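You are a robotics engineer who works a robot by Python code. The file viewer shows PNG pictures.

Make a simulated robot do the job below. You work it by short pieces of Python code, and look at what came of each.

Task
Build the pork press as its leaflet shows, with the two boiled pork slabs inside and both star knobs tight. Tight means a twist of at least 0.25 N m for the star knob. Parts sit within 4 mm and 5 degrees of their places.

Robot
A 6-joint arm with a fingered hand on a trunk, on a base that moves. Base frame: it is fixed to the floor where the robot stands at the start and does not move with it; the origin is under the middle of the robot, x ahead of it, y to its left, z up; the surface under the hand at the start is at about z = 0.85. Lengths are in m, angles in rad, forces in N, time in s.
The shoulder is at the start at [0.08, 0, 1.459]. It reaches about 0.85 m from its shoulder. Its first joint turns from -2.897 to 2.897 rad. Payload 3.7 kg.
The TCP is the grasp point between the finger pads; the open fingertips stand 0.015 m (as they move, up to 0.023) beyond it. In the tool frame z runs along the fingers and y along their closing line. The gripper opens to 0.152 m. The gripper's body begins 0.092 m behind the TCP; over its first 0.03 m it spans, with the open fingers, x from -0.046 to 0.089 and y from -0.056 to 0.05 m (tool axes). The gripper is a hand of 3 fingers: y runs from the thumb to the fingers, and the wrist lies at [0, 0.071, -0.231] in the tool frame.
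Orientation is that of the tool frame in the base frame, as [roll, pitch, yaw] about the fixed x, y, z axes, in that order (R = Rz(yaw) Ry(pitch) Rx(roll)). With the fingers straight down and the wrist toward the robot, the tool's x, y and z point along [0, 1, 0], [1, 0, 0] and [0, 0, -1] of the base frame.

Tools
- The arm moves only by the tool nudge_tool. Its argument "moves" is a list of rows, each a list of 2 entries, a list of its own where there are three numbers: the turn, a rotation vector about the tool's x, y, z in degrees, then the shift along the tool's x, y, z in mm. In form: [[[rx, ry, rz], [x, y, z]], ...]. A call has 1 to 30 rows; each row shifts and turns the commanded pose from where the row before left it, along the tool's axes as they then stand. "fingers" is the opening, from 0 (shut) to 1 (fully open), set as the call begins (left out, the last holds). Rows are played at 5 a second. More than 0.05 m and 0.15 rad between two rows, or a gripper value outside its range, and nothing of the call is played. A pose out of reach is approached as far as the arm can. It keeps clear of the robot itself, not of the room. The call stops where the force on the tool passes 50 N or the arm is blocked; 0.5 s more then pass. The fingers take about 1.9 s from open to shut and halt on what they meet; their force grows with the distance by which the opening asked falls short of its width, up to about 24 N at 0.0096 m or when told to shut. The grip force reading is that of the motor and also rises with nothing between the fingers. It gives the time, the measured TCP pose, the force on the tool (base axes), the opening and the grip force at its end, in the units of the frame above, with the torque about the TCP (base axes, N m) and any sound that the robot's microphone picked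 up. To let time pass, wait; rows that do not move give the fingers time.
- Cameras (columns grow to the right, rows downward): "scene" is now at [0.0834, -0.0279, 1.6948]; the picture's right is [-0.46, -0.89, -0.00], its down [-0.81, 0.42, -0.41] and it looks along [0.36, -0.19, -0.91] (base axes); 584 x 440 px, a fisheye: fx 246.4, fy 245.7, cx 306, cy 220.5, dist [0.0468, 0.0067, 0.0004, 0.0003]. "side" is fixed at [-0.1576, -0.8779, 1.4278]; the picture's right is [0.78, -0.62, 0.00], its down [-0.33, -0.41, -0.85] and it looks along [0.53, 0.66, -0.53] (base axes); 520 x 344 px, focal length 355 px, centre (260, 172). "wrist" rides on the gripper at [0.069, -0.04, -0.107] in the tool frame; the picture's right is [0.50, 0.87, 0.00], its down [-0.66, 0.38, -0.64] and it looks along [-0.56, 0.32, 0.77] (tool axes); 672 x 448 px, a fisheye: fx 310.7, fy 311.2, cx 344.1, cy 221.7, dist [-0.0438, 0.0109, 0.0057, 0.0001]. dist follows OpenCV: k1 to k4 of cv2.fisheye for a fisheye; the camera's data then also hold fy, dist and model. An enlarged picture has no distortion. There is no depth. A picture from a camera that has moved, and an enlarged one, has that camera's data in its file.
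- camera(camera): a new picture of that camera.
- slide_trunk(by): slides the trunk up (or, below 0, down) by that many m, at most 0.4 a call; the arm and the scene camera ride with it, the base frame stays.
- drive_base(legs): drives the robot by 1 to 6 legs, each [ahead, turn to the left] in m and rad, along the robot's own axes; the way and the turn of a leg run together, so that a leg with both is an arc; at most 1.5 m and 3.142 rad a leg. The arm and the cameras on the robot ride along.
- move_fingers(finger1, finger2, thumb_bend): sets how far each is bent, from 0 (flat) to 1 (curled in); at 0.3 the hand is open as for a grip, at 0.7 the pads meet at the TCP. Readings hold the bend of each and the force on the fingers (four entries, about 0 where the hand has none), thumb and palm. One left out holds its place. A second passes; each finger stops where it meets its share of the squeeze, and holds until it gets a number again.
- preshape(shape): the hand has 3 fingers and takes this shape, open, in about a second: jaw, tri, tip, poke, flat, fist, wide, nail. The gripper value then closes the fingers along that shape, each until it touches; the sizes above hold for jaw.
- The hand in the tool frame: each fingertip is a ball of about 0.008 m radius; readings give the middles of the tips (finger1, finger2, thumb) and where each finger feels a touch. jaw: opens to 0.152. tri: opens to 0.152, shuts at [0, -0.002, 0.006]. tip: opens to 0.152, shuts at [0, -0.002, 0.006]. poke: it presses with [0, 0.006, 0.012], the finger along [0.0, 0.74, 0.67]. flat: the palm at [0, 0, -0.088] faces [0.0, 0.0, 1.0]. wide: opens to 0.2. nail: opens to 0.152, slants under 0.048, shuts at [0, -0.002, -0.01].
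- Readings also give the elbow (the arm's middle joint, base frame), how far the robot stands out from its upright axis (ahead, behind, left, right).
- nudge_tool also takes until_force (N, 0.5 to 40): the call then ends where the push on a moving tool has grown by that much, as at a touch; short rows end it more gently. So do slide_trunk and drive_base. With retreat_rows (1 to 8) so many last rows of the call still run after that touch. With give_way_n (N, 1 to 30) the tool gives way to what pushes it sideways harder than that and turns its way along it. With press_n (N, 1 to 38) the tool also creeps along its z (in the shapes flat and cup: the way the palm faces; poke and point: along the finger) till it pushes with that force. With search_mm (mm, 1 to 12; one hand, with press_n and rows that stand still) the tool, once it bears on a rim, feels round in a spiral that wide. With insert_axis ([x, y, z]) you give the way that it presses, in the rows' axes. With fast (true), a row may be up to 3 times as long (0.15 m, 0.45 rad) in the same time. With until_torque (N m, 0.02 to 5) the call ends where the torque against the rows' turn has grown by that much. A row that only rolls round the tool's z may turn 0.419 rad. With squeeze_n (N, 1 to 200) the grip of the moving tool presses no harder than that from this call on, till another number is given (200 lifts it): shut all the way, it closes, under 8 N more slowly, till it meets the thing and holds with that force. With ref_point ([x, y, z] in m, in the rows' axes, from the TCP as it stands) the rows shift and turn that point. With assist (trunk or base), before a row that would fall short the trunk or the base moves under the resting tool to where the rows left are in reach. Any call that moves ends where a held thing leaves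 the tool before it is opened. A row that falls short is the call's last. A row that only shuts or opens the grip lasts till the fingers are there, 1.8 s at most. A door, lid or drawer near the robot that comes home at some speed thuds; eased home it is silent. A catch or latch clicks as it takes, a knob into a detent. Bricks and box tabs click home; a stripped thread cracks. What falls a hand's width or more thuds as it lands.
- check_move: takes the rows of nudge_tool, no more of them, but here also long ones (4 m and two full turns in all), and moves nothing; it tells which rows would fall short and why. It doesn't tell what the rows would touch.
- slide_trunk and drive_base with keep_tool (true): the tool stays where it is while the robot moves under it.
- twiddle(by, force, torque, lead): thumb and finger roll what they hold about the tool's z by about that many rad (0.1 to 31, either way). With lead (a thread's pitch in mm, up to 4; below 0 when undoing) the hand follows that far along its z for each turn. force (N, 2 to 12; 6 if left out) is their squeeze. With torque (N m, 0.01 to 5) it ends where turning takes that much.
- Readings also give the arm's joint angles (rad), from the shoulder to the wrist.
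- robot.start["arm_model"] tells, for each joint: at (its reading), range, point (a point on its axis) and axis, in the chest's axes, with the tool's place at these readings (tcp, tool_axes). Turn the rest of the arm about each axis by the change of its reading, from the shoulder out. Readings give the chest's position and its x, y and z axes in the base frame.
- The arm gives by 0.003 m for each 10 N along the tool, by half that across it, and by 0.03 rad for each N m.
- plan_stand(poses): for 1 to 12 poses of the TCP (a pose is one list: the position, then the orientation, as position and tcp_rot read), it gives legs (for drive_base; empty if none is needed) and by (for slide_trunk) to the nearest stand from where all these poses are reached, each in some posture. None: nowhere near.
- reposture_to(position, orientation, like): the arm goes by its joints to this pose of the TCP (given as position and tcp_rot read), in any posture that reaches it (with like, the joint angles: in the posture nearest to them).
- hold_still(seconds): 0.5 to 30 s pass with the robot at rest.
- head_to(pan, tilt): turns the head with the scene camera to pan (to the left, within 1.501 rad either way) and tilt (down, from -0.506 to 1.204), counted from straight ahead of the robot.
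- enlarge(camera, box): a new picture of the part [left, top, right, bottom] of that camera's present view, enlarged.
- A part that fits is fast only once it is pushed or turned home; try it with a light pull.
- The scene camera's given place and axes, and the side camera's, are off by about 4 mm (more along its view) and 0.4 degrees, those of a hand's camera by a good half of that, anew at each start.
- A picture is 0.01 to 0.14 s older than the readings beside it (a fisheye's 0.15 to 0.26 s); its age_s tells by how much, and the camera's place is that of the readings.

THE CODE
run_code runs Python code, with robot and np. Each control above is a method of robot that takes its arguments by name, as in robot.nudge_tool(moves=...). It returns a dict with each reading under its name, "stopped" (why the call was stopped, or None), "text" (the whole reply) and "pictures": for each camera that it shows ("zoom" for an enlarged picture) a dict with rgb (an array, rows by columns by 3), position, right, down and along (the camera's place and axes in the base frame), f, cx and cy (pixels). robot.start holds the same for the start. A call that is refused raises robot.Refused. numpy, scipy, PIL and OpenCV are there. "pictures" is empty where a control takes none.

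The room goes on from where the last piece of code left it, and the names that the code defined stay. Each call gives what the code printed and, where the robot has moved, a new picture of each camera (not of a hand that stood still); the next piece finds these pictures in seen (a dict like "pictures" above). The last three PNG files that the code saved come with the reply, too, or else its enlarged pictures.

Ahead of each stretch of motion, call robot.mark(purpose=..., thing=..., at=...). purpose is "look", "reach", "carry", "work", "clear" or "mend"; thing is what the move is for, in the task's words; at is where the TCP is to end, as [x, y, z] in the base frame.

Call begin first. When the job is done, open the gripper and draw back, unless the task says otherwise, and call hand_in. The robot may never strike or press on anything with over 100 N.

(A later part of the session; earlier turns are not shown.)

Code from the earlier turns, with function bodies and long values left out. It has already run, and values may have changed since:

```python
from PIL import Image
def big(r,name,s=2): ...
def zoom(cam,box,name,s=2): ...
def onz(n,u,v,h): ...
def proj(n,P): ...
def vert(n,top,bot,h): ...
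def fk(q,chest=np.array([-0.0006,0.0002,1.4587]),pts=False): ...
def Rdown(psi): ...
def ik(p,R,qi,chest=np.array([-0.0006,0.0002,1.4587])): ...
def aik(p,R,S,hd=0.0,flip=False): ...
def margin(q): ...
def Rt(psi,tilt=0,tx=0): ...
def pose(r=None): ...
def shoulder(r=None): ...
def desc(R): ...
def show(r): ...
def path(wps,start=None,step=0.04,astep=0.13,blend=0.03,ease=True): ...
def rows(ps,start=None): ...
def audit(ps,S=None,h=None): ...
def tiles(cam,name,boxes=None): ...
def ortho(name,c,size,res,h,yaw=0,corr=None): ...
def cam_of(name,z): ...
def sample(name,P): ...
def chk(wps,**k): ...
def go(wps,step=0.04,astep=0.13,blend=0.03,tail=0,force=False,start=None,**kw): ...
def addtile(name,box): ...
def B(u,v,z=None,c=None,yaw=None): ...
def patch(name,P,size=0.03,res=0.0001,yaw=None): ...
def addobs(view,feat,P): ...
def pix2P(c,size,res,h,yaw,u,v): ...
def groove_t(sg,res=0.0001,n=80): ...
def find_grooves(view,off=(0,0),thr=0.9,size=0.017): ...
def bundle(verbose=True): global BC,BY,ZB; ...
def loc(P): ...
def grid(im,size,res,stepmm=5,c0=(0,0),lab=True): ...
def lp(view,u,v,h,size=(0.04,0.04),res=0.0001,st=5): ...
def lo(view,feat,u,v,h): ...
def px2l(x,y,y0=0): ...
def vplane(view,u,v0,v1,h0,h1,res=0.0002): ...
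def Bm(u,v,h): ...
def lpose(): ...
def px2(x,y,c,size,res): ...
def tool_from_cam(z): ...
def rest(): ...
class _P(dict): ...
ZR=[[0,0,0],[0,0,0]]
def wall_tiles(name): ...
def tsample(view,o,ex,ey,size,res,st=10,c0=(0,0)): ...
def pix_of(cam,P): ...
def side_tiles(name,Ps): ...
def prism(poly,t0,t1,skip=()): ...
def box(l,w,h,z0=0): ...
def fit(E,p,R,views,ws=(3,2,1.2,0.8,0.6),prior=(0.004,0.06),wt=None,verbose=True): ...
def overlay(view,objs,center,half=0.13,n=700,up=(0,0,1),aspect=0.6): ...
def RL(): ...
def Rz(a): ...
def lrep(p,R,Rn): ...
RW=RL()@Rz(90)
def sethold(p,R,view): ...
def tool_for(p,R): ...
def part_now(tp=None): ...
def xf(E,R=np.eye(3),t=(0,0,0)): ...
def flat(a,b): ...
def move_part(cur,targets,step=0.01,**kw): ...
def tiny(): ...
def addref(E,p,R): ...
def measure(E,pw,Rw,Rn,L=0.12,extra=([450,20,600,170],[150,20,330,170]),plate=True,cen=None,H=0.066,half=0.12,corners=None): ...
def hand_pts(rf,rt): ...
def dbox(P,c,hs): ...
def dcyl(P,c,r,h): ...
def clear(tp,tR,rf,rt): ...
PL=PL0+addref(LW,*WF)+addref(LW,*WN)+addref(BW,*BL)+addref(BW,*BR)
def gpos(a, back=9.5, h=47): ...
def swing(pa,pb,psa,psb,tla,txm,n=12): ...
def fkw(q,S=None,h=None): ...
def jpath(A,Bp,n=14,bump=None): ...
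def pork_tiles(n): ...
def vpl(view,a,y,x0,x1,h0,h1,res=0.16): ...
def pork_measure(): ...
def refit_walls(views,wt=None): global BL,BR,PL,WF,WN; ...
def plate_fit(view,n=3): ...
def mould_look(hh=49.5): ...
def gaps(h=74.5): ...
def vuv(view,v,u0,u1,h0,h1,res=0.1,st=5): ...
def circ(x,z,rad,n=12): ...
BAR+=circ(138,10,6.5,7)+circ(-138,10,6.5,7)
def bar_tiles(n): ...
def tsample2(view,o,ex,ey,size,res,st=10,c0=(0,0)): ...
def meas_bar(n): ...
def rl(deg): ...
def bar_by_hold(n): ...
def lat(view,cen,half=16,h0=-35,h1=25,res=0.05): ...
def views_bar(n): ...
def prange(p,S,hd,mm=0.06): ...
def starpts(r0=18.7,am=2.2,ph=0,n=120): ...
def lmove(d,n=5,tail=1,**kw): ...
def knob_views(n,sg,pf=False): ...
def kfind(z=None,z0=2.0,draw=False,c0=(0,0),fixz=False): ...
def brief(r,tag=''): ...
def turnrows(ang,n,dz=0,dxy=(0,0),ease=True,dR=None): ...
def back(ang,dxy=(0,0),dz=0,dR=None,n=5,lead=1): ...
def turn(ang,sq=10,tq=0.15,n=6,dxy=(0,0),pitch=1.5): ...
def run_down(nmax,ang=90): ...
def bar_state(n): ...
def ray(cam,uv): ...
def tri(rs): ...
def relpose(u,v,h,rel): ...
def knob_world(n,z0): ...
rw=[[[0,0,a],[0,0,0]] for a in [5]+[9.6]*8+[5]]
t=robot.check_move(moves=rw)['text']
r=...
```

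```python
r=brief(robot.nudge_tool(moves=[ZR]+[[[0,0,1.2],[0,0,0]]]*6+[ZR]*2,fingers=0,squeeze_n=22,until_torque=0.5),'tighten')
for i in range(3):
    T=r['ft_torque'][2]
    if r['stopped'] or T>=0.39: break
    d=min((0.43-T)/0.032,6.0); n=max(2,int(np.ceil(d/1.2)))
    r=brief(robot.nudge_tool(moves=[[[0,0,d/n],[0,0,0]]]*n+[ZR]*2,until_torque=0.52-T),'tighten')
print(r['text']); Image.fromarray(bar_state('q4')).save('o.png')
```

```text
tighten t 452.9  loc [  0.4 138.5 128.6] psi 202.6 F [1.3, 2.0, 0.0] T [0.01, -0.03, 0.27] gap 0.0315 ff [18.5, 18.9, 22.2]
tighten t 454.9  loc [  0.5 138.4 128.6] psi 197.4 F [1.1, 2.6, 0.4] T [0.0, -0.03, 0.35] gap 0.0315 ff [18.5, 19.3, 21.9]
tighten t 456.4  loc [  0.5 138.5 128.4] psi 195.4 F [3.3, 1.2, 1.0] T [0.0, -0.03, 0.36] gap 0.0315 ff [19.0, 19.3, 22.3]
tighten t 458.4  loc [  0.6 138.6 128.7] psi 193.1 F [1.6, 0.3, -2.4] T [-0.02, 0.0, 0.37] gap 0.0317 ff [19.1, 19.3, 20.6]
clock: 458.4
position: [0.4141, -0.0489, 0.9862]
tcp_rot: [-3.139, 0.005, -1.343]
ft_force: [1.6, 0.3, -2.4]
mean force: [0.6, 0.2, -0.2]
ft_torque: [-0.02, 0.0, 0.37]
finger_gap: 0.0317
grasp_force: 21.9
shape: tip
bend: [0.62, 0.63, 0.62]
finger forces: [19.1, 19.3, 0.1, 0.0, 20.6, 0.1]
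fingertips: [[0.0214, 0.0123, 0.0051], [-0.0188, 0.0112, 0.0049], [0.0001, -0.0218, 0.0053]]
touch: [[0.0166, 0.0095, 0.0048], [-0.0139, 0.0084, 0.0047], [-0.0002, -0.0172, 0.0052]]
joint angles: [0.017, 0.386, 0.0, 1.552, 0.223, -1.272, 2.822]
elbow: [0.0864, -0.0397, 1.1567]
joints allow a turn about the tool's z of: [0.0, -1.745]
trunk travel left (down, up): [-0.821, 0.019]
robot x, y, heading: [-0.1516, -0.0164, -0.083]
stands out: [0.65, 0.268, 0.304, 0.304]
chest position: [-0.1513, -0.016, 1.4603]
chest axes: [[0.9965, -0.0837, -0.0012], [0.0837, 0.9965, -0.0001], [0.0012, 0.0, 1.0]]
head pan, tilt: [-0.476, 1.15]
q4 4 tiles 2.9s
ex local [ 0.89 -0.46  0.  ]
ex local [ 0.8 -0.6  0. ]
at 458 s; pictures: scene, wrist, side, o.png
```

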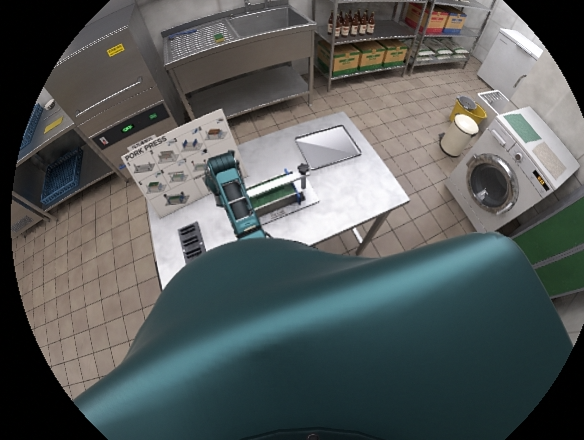

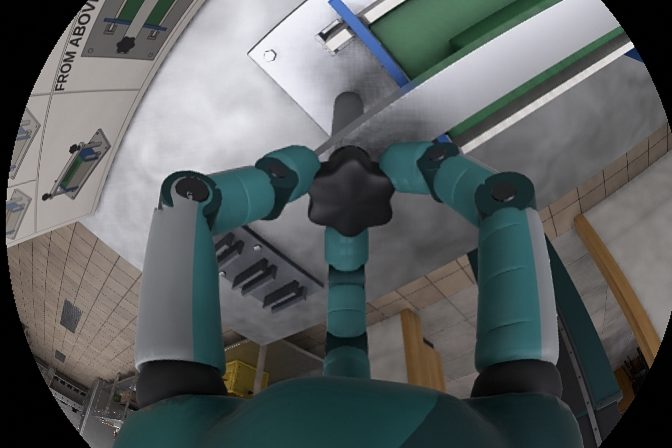

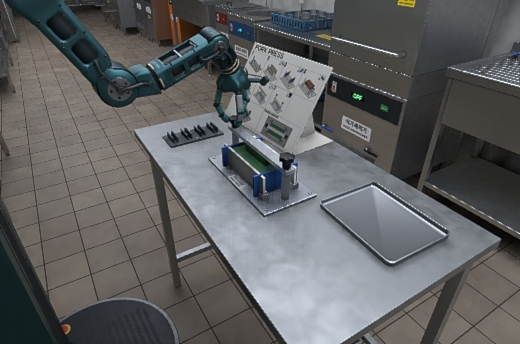

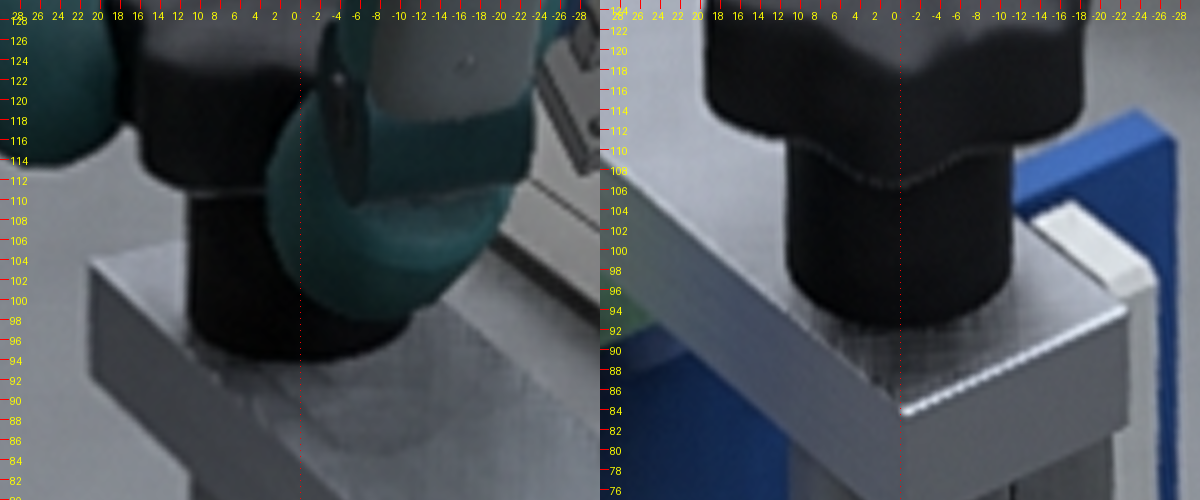

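```python
tp,tR=rest(); S,hd=shoulder()
wp=[(tp+[0,0,0.045],Rt(194)),relpose(-75,165,235,22)]
ps=path(wp,start=(tp,tR),step=0.03,blend=0.02); audit(ps)
rw=[ZR]*2+rows(ps,(tp,tR)); t=robot.check_move(moves=rw)['text']; assert t.startswith('every'),t
robot.mark(purpose='clear',thing='star knob',at=wp[-1][0].tolist())
r=show(robot.nudge_tool(moves=rw,fingers=1.0))
side_tiles('fin',[Bm(u,v,h) for u in (-90,90) for v in (-180,180) for h in (0,135)])
Image.fromarray(overlay('fin',[],Bm(0,0,60),0.17,1300,aspect=0.75)).save('o.png')
z=zoom('scene',[215,145,335,235],'a',2)
z=zoom('side',[222,38,338,160],'b',3)
```

```text
rest local [ -0.2 138.1 129.4] dpsi 20.32 tilt [-0.06 -0.35  0.  ]
[ 0.413 -0.049  1.001] -167 [ 0.02  0.4   1.58  0.22 -1.32  2.82] 0.18
[ 0.41  -0.047  1.029] -166 [ 0.02  0.41  1.67  0.23 -1.42  2.83] 0.17
[ 0.394 -0.039  1.049] -163 [ 0.01  0.4   1.78  0.24 -1.52  2.83] 0.17
[ 0.373 -0.029  1.066] -161 [-0.01  0.37  1.9   0.26 -1.61  2.83] 0.17
[ 0.353 -0.018  1.084] -158 [-0.02  0.35  2.01  0.28 -1.71  2.83] 0.17
[ 0.342 -0.013  1.093] -157 [-0.03  0.35  2.06  0.29 -1.76  2.84] 0.17
t 463.0 stop None p [ 0.3429 -0.0116  1.0902] psi -157.49 tilt [-0.03 -0.17  0.  ] F [-0.3, -0.5, -0.4] T [0.0, 0.01, -0.02] gap 0.1512 grip 0.0
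   q [-0.037, 0.347, 0.0, 2.059, 0.283, -1.752, 2.848] chest [-0.1517, -0.017, 1.4605] ff [0.1, 0.0, 0.0, 0.0, 0.0, 0.1] tips [[0.0727, 0.0414, 0.0058], [-0.0732, 0.0422, 0.0055], [-0.0002, -0.0842, 0.0057]]
fin 6 tiles 4.2s
a (584, 584, 3) 1129.7 446.6 443.0
b (344, 520, 3) 1002.0 203.6 377.8
at 463 s; pictures: scene, wrist, side, o.png, a.png, b.png
```

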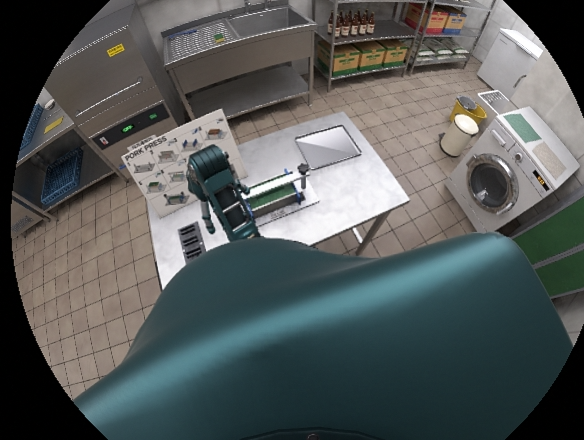

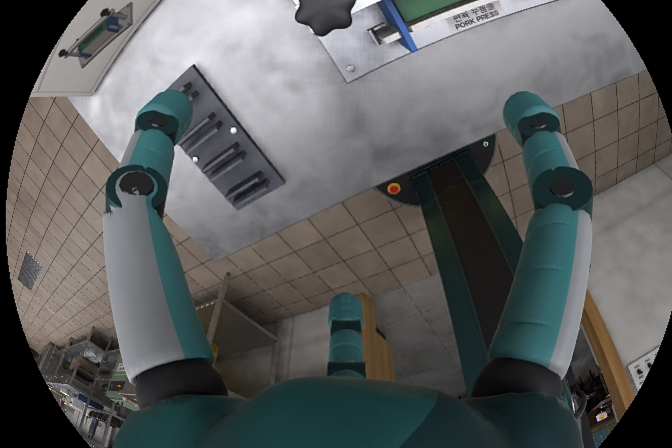

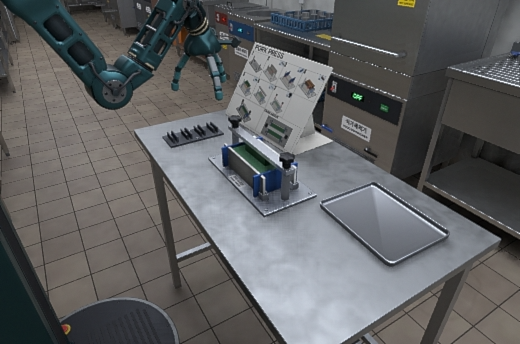

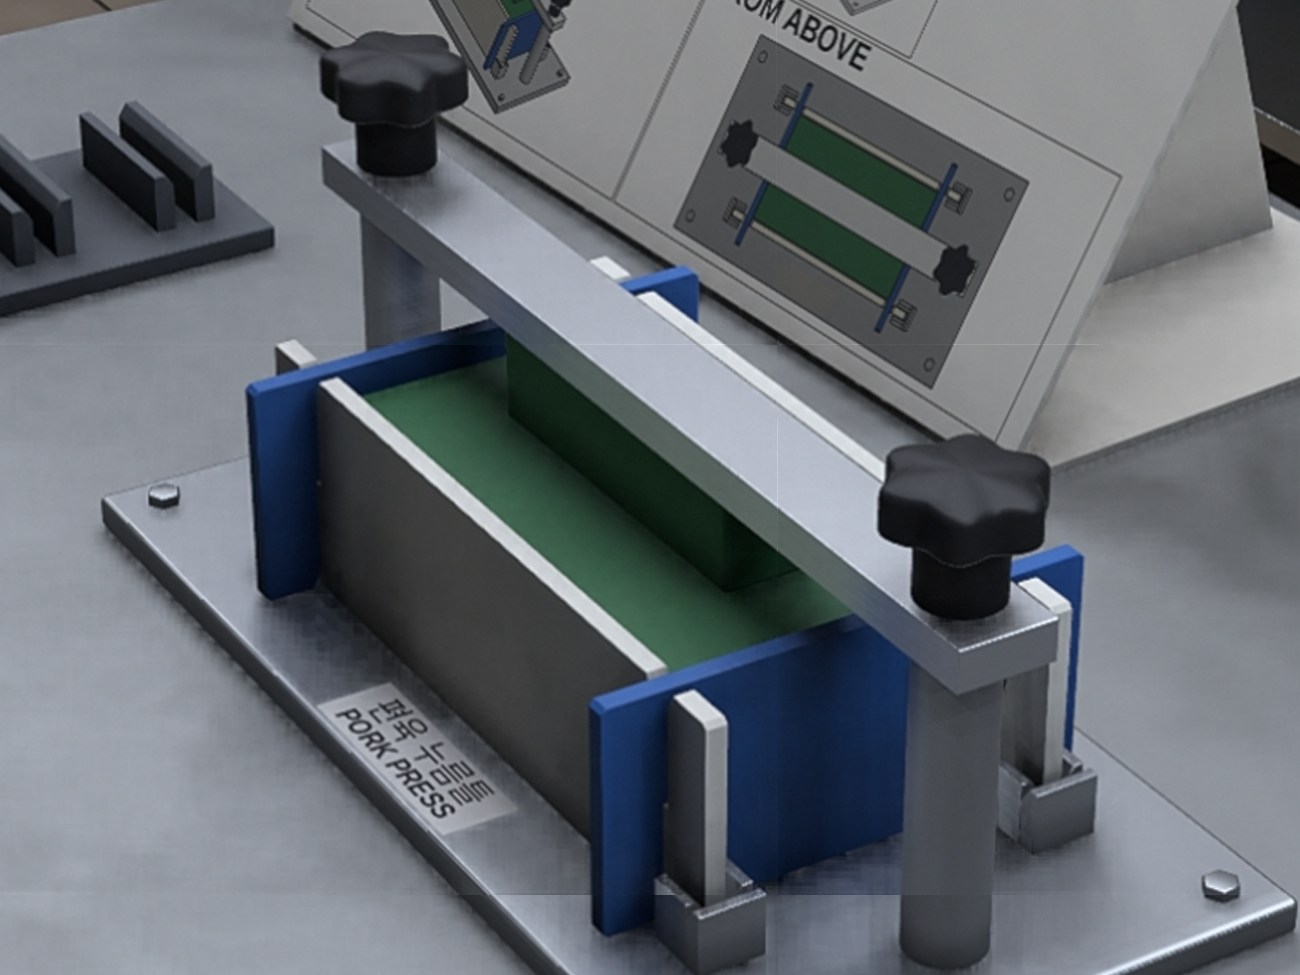

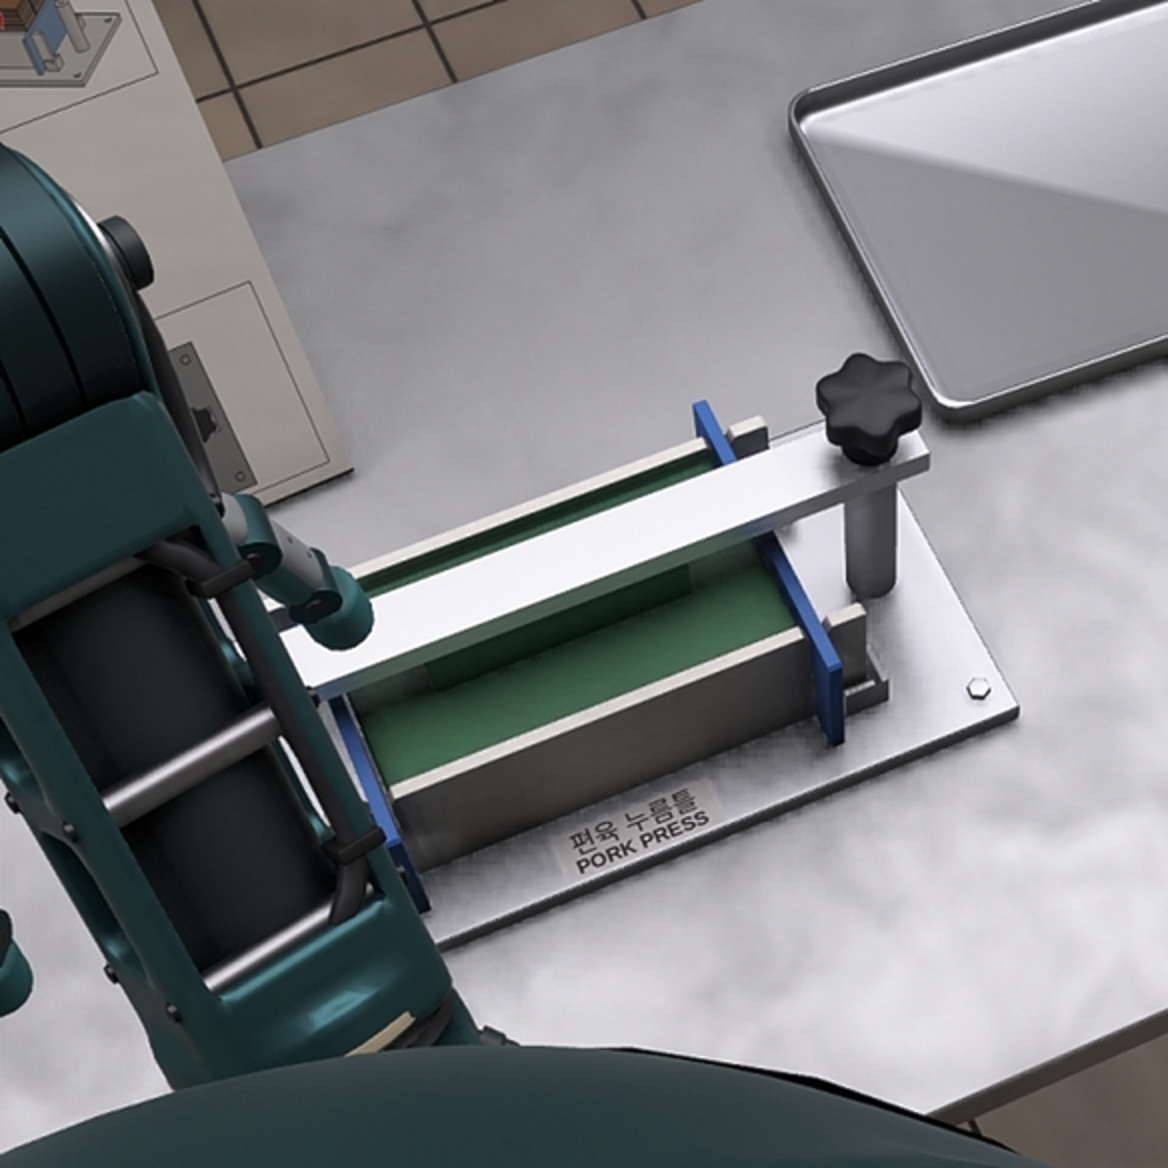

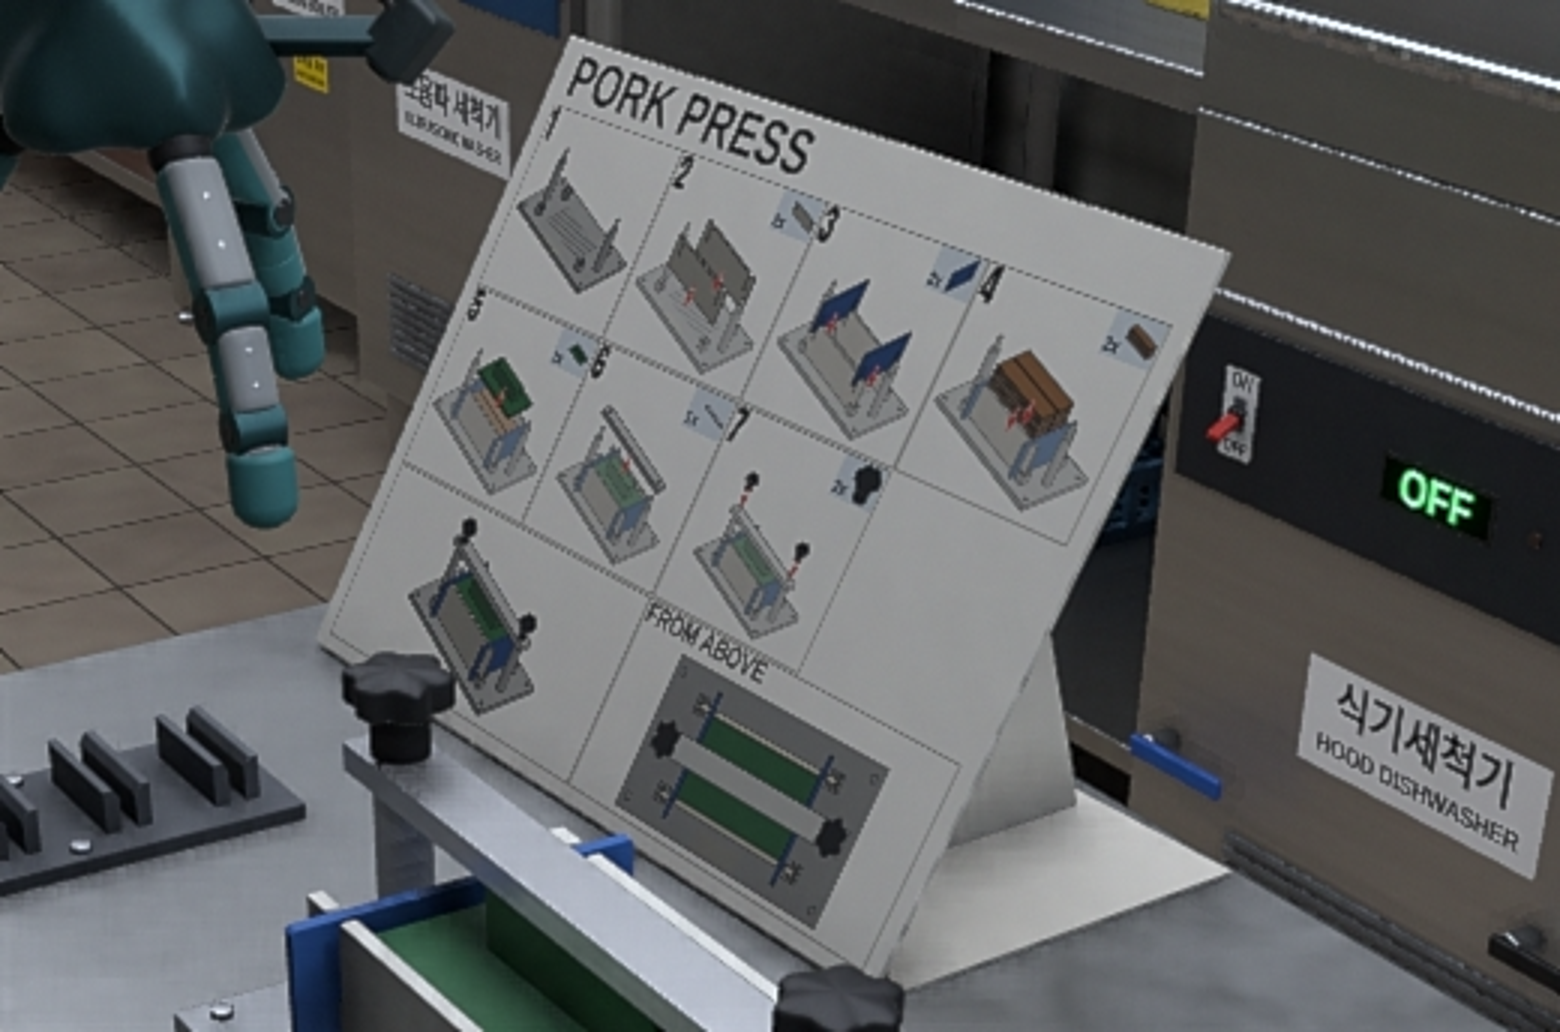

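```python
s=(Bm(0,0,88.5),RW)
for i in range(2): s=fit(BAR,*s,['fin'],ws=(1.5,1.0,0.6),prior=(0.0007,0.02))
lrep(*s,RW)
Image.fromarray(overlay('fin',[(PL,Bm(0,0,0),RL()),(BAR,Bm(0,0,88.5),RW)],Bm(0,0,55),0.17,1300,aspect=0.75)).save('o.png')
Image.fromarray(np.vstack([np.hstack([lat(n,Bm(0,s_*138,100),half=30,h0=-20,h1=45,res=0.13) for s_ in (1,-1)]) for n in ('q4','fin')])).save('a.png')
```

```text
fit {'fin': (117, 0.11)}
   fit {'fin': (119, 0.09)}
   part local [ 0.3 -0.1 88.8] rot about u,v,z [ 0.   -1.01  0.05]
ex local [ 0.89 -0.46  0.  ]
ex local [ 0.8 -0.6  0. ]
ex local [ 0.89 -0.46  0.  ]
ex local [ 0.8 -0.6  0. ]
at 463 s; pictures: o.png, a.png
```

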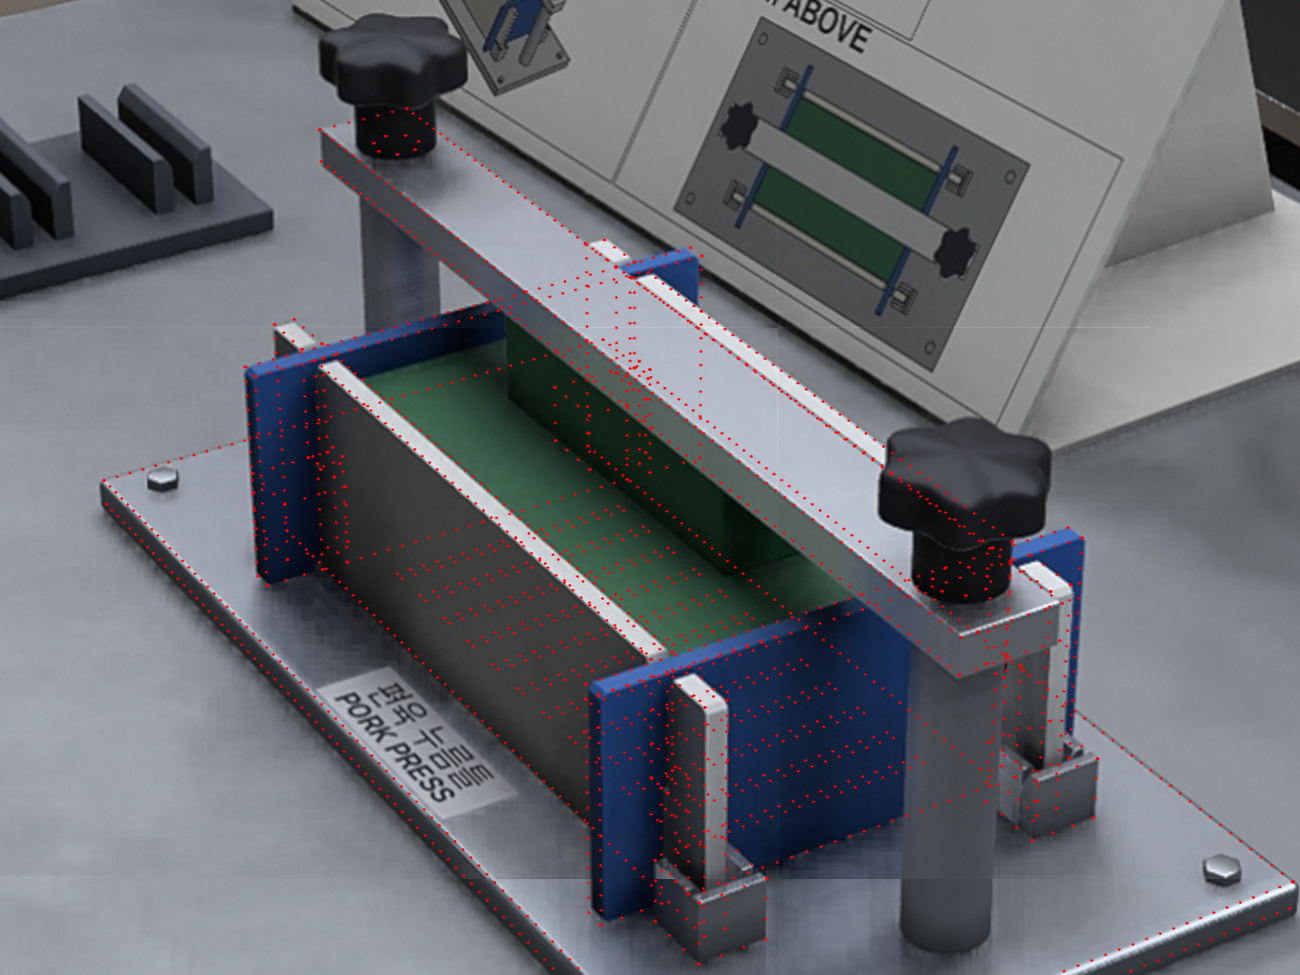

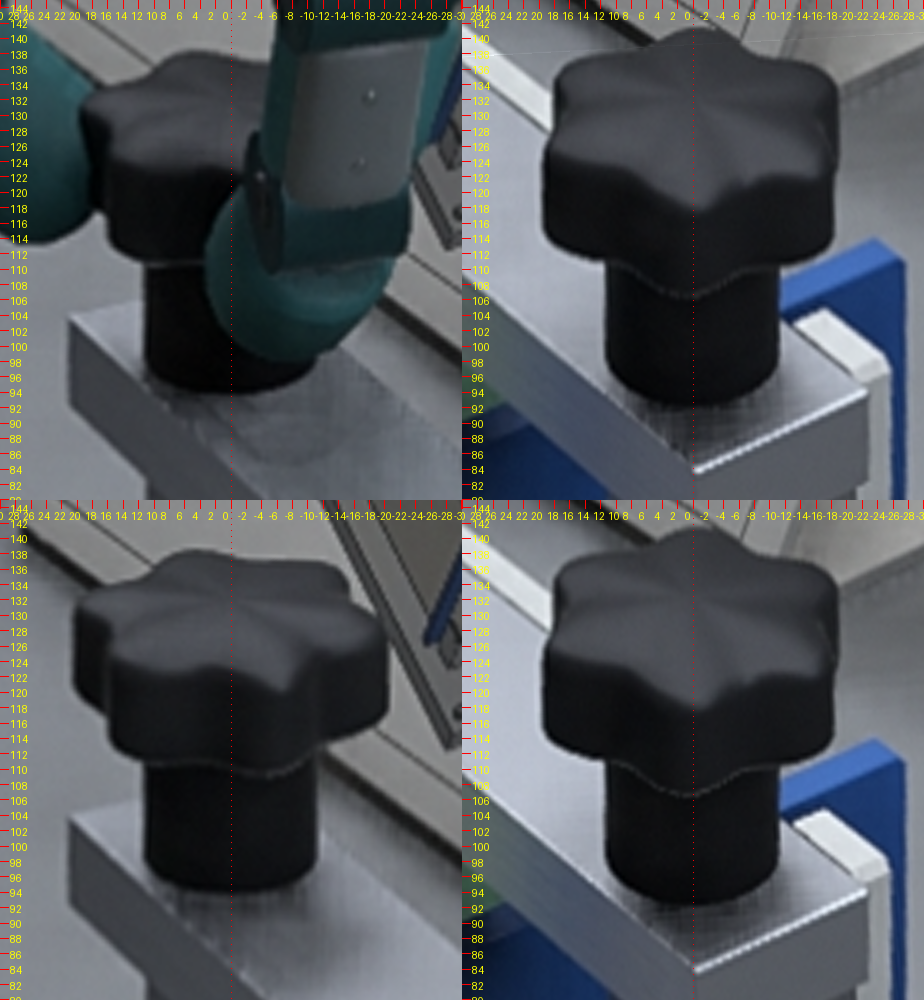

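Request:
hand_in()

```text
Handed in.
```

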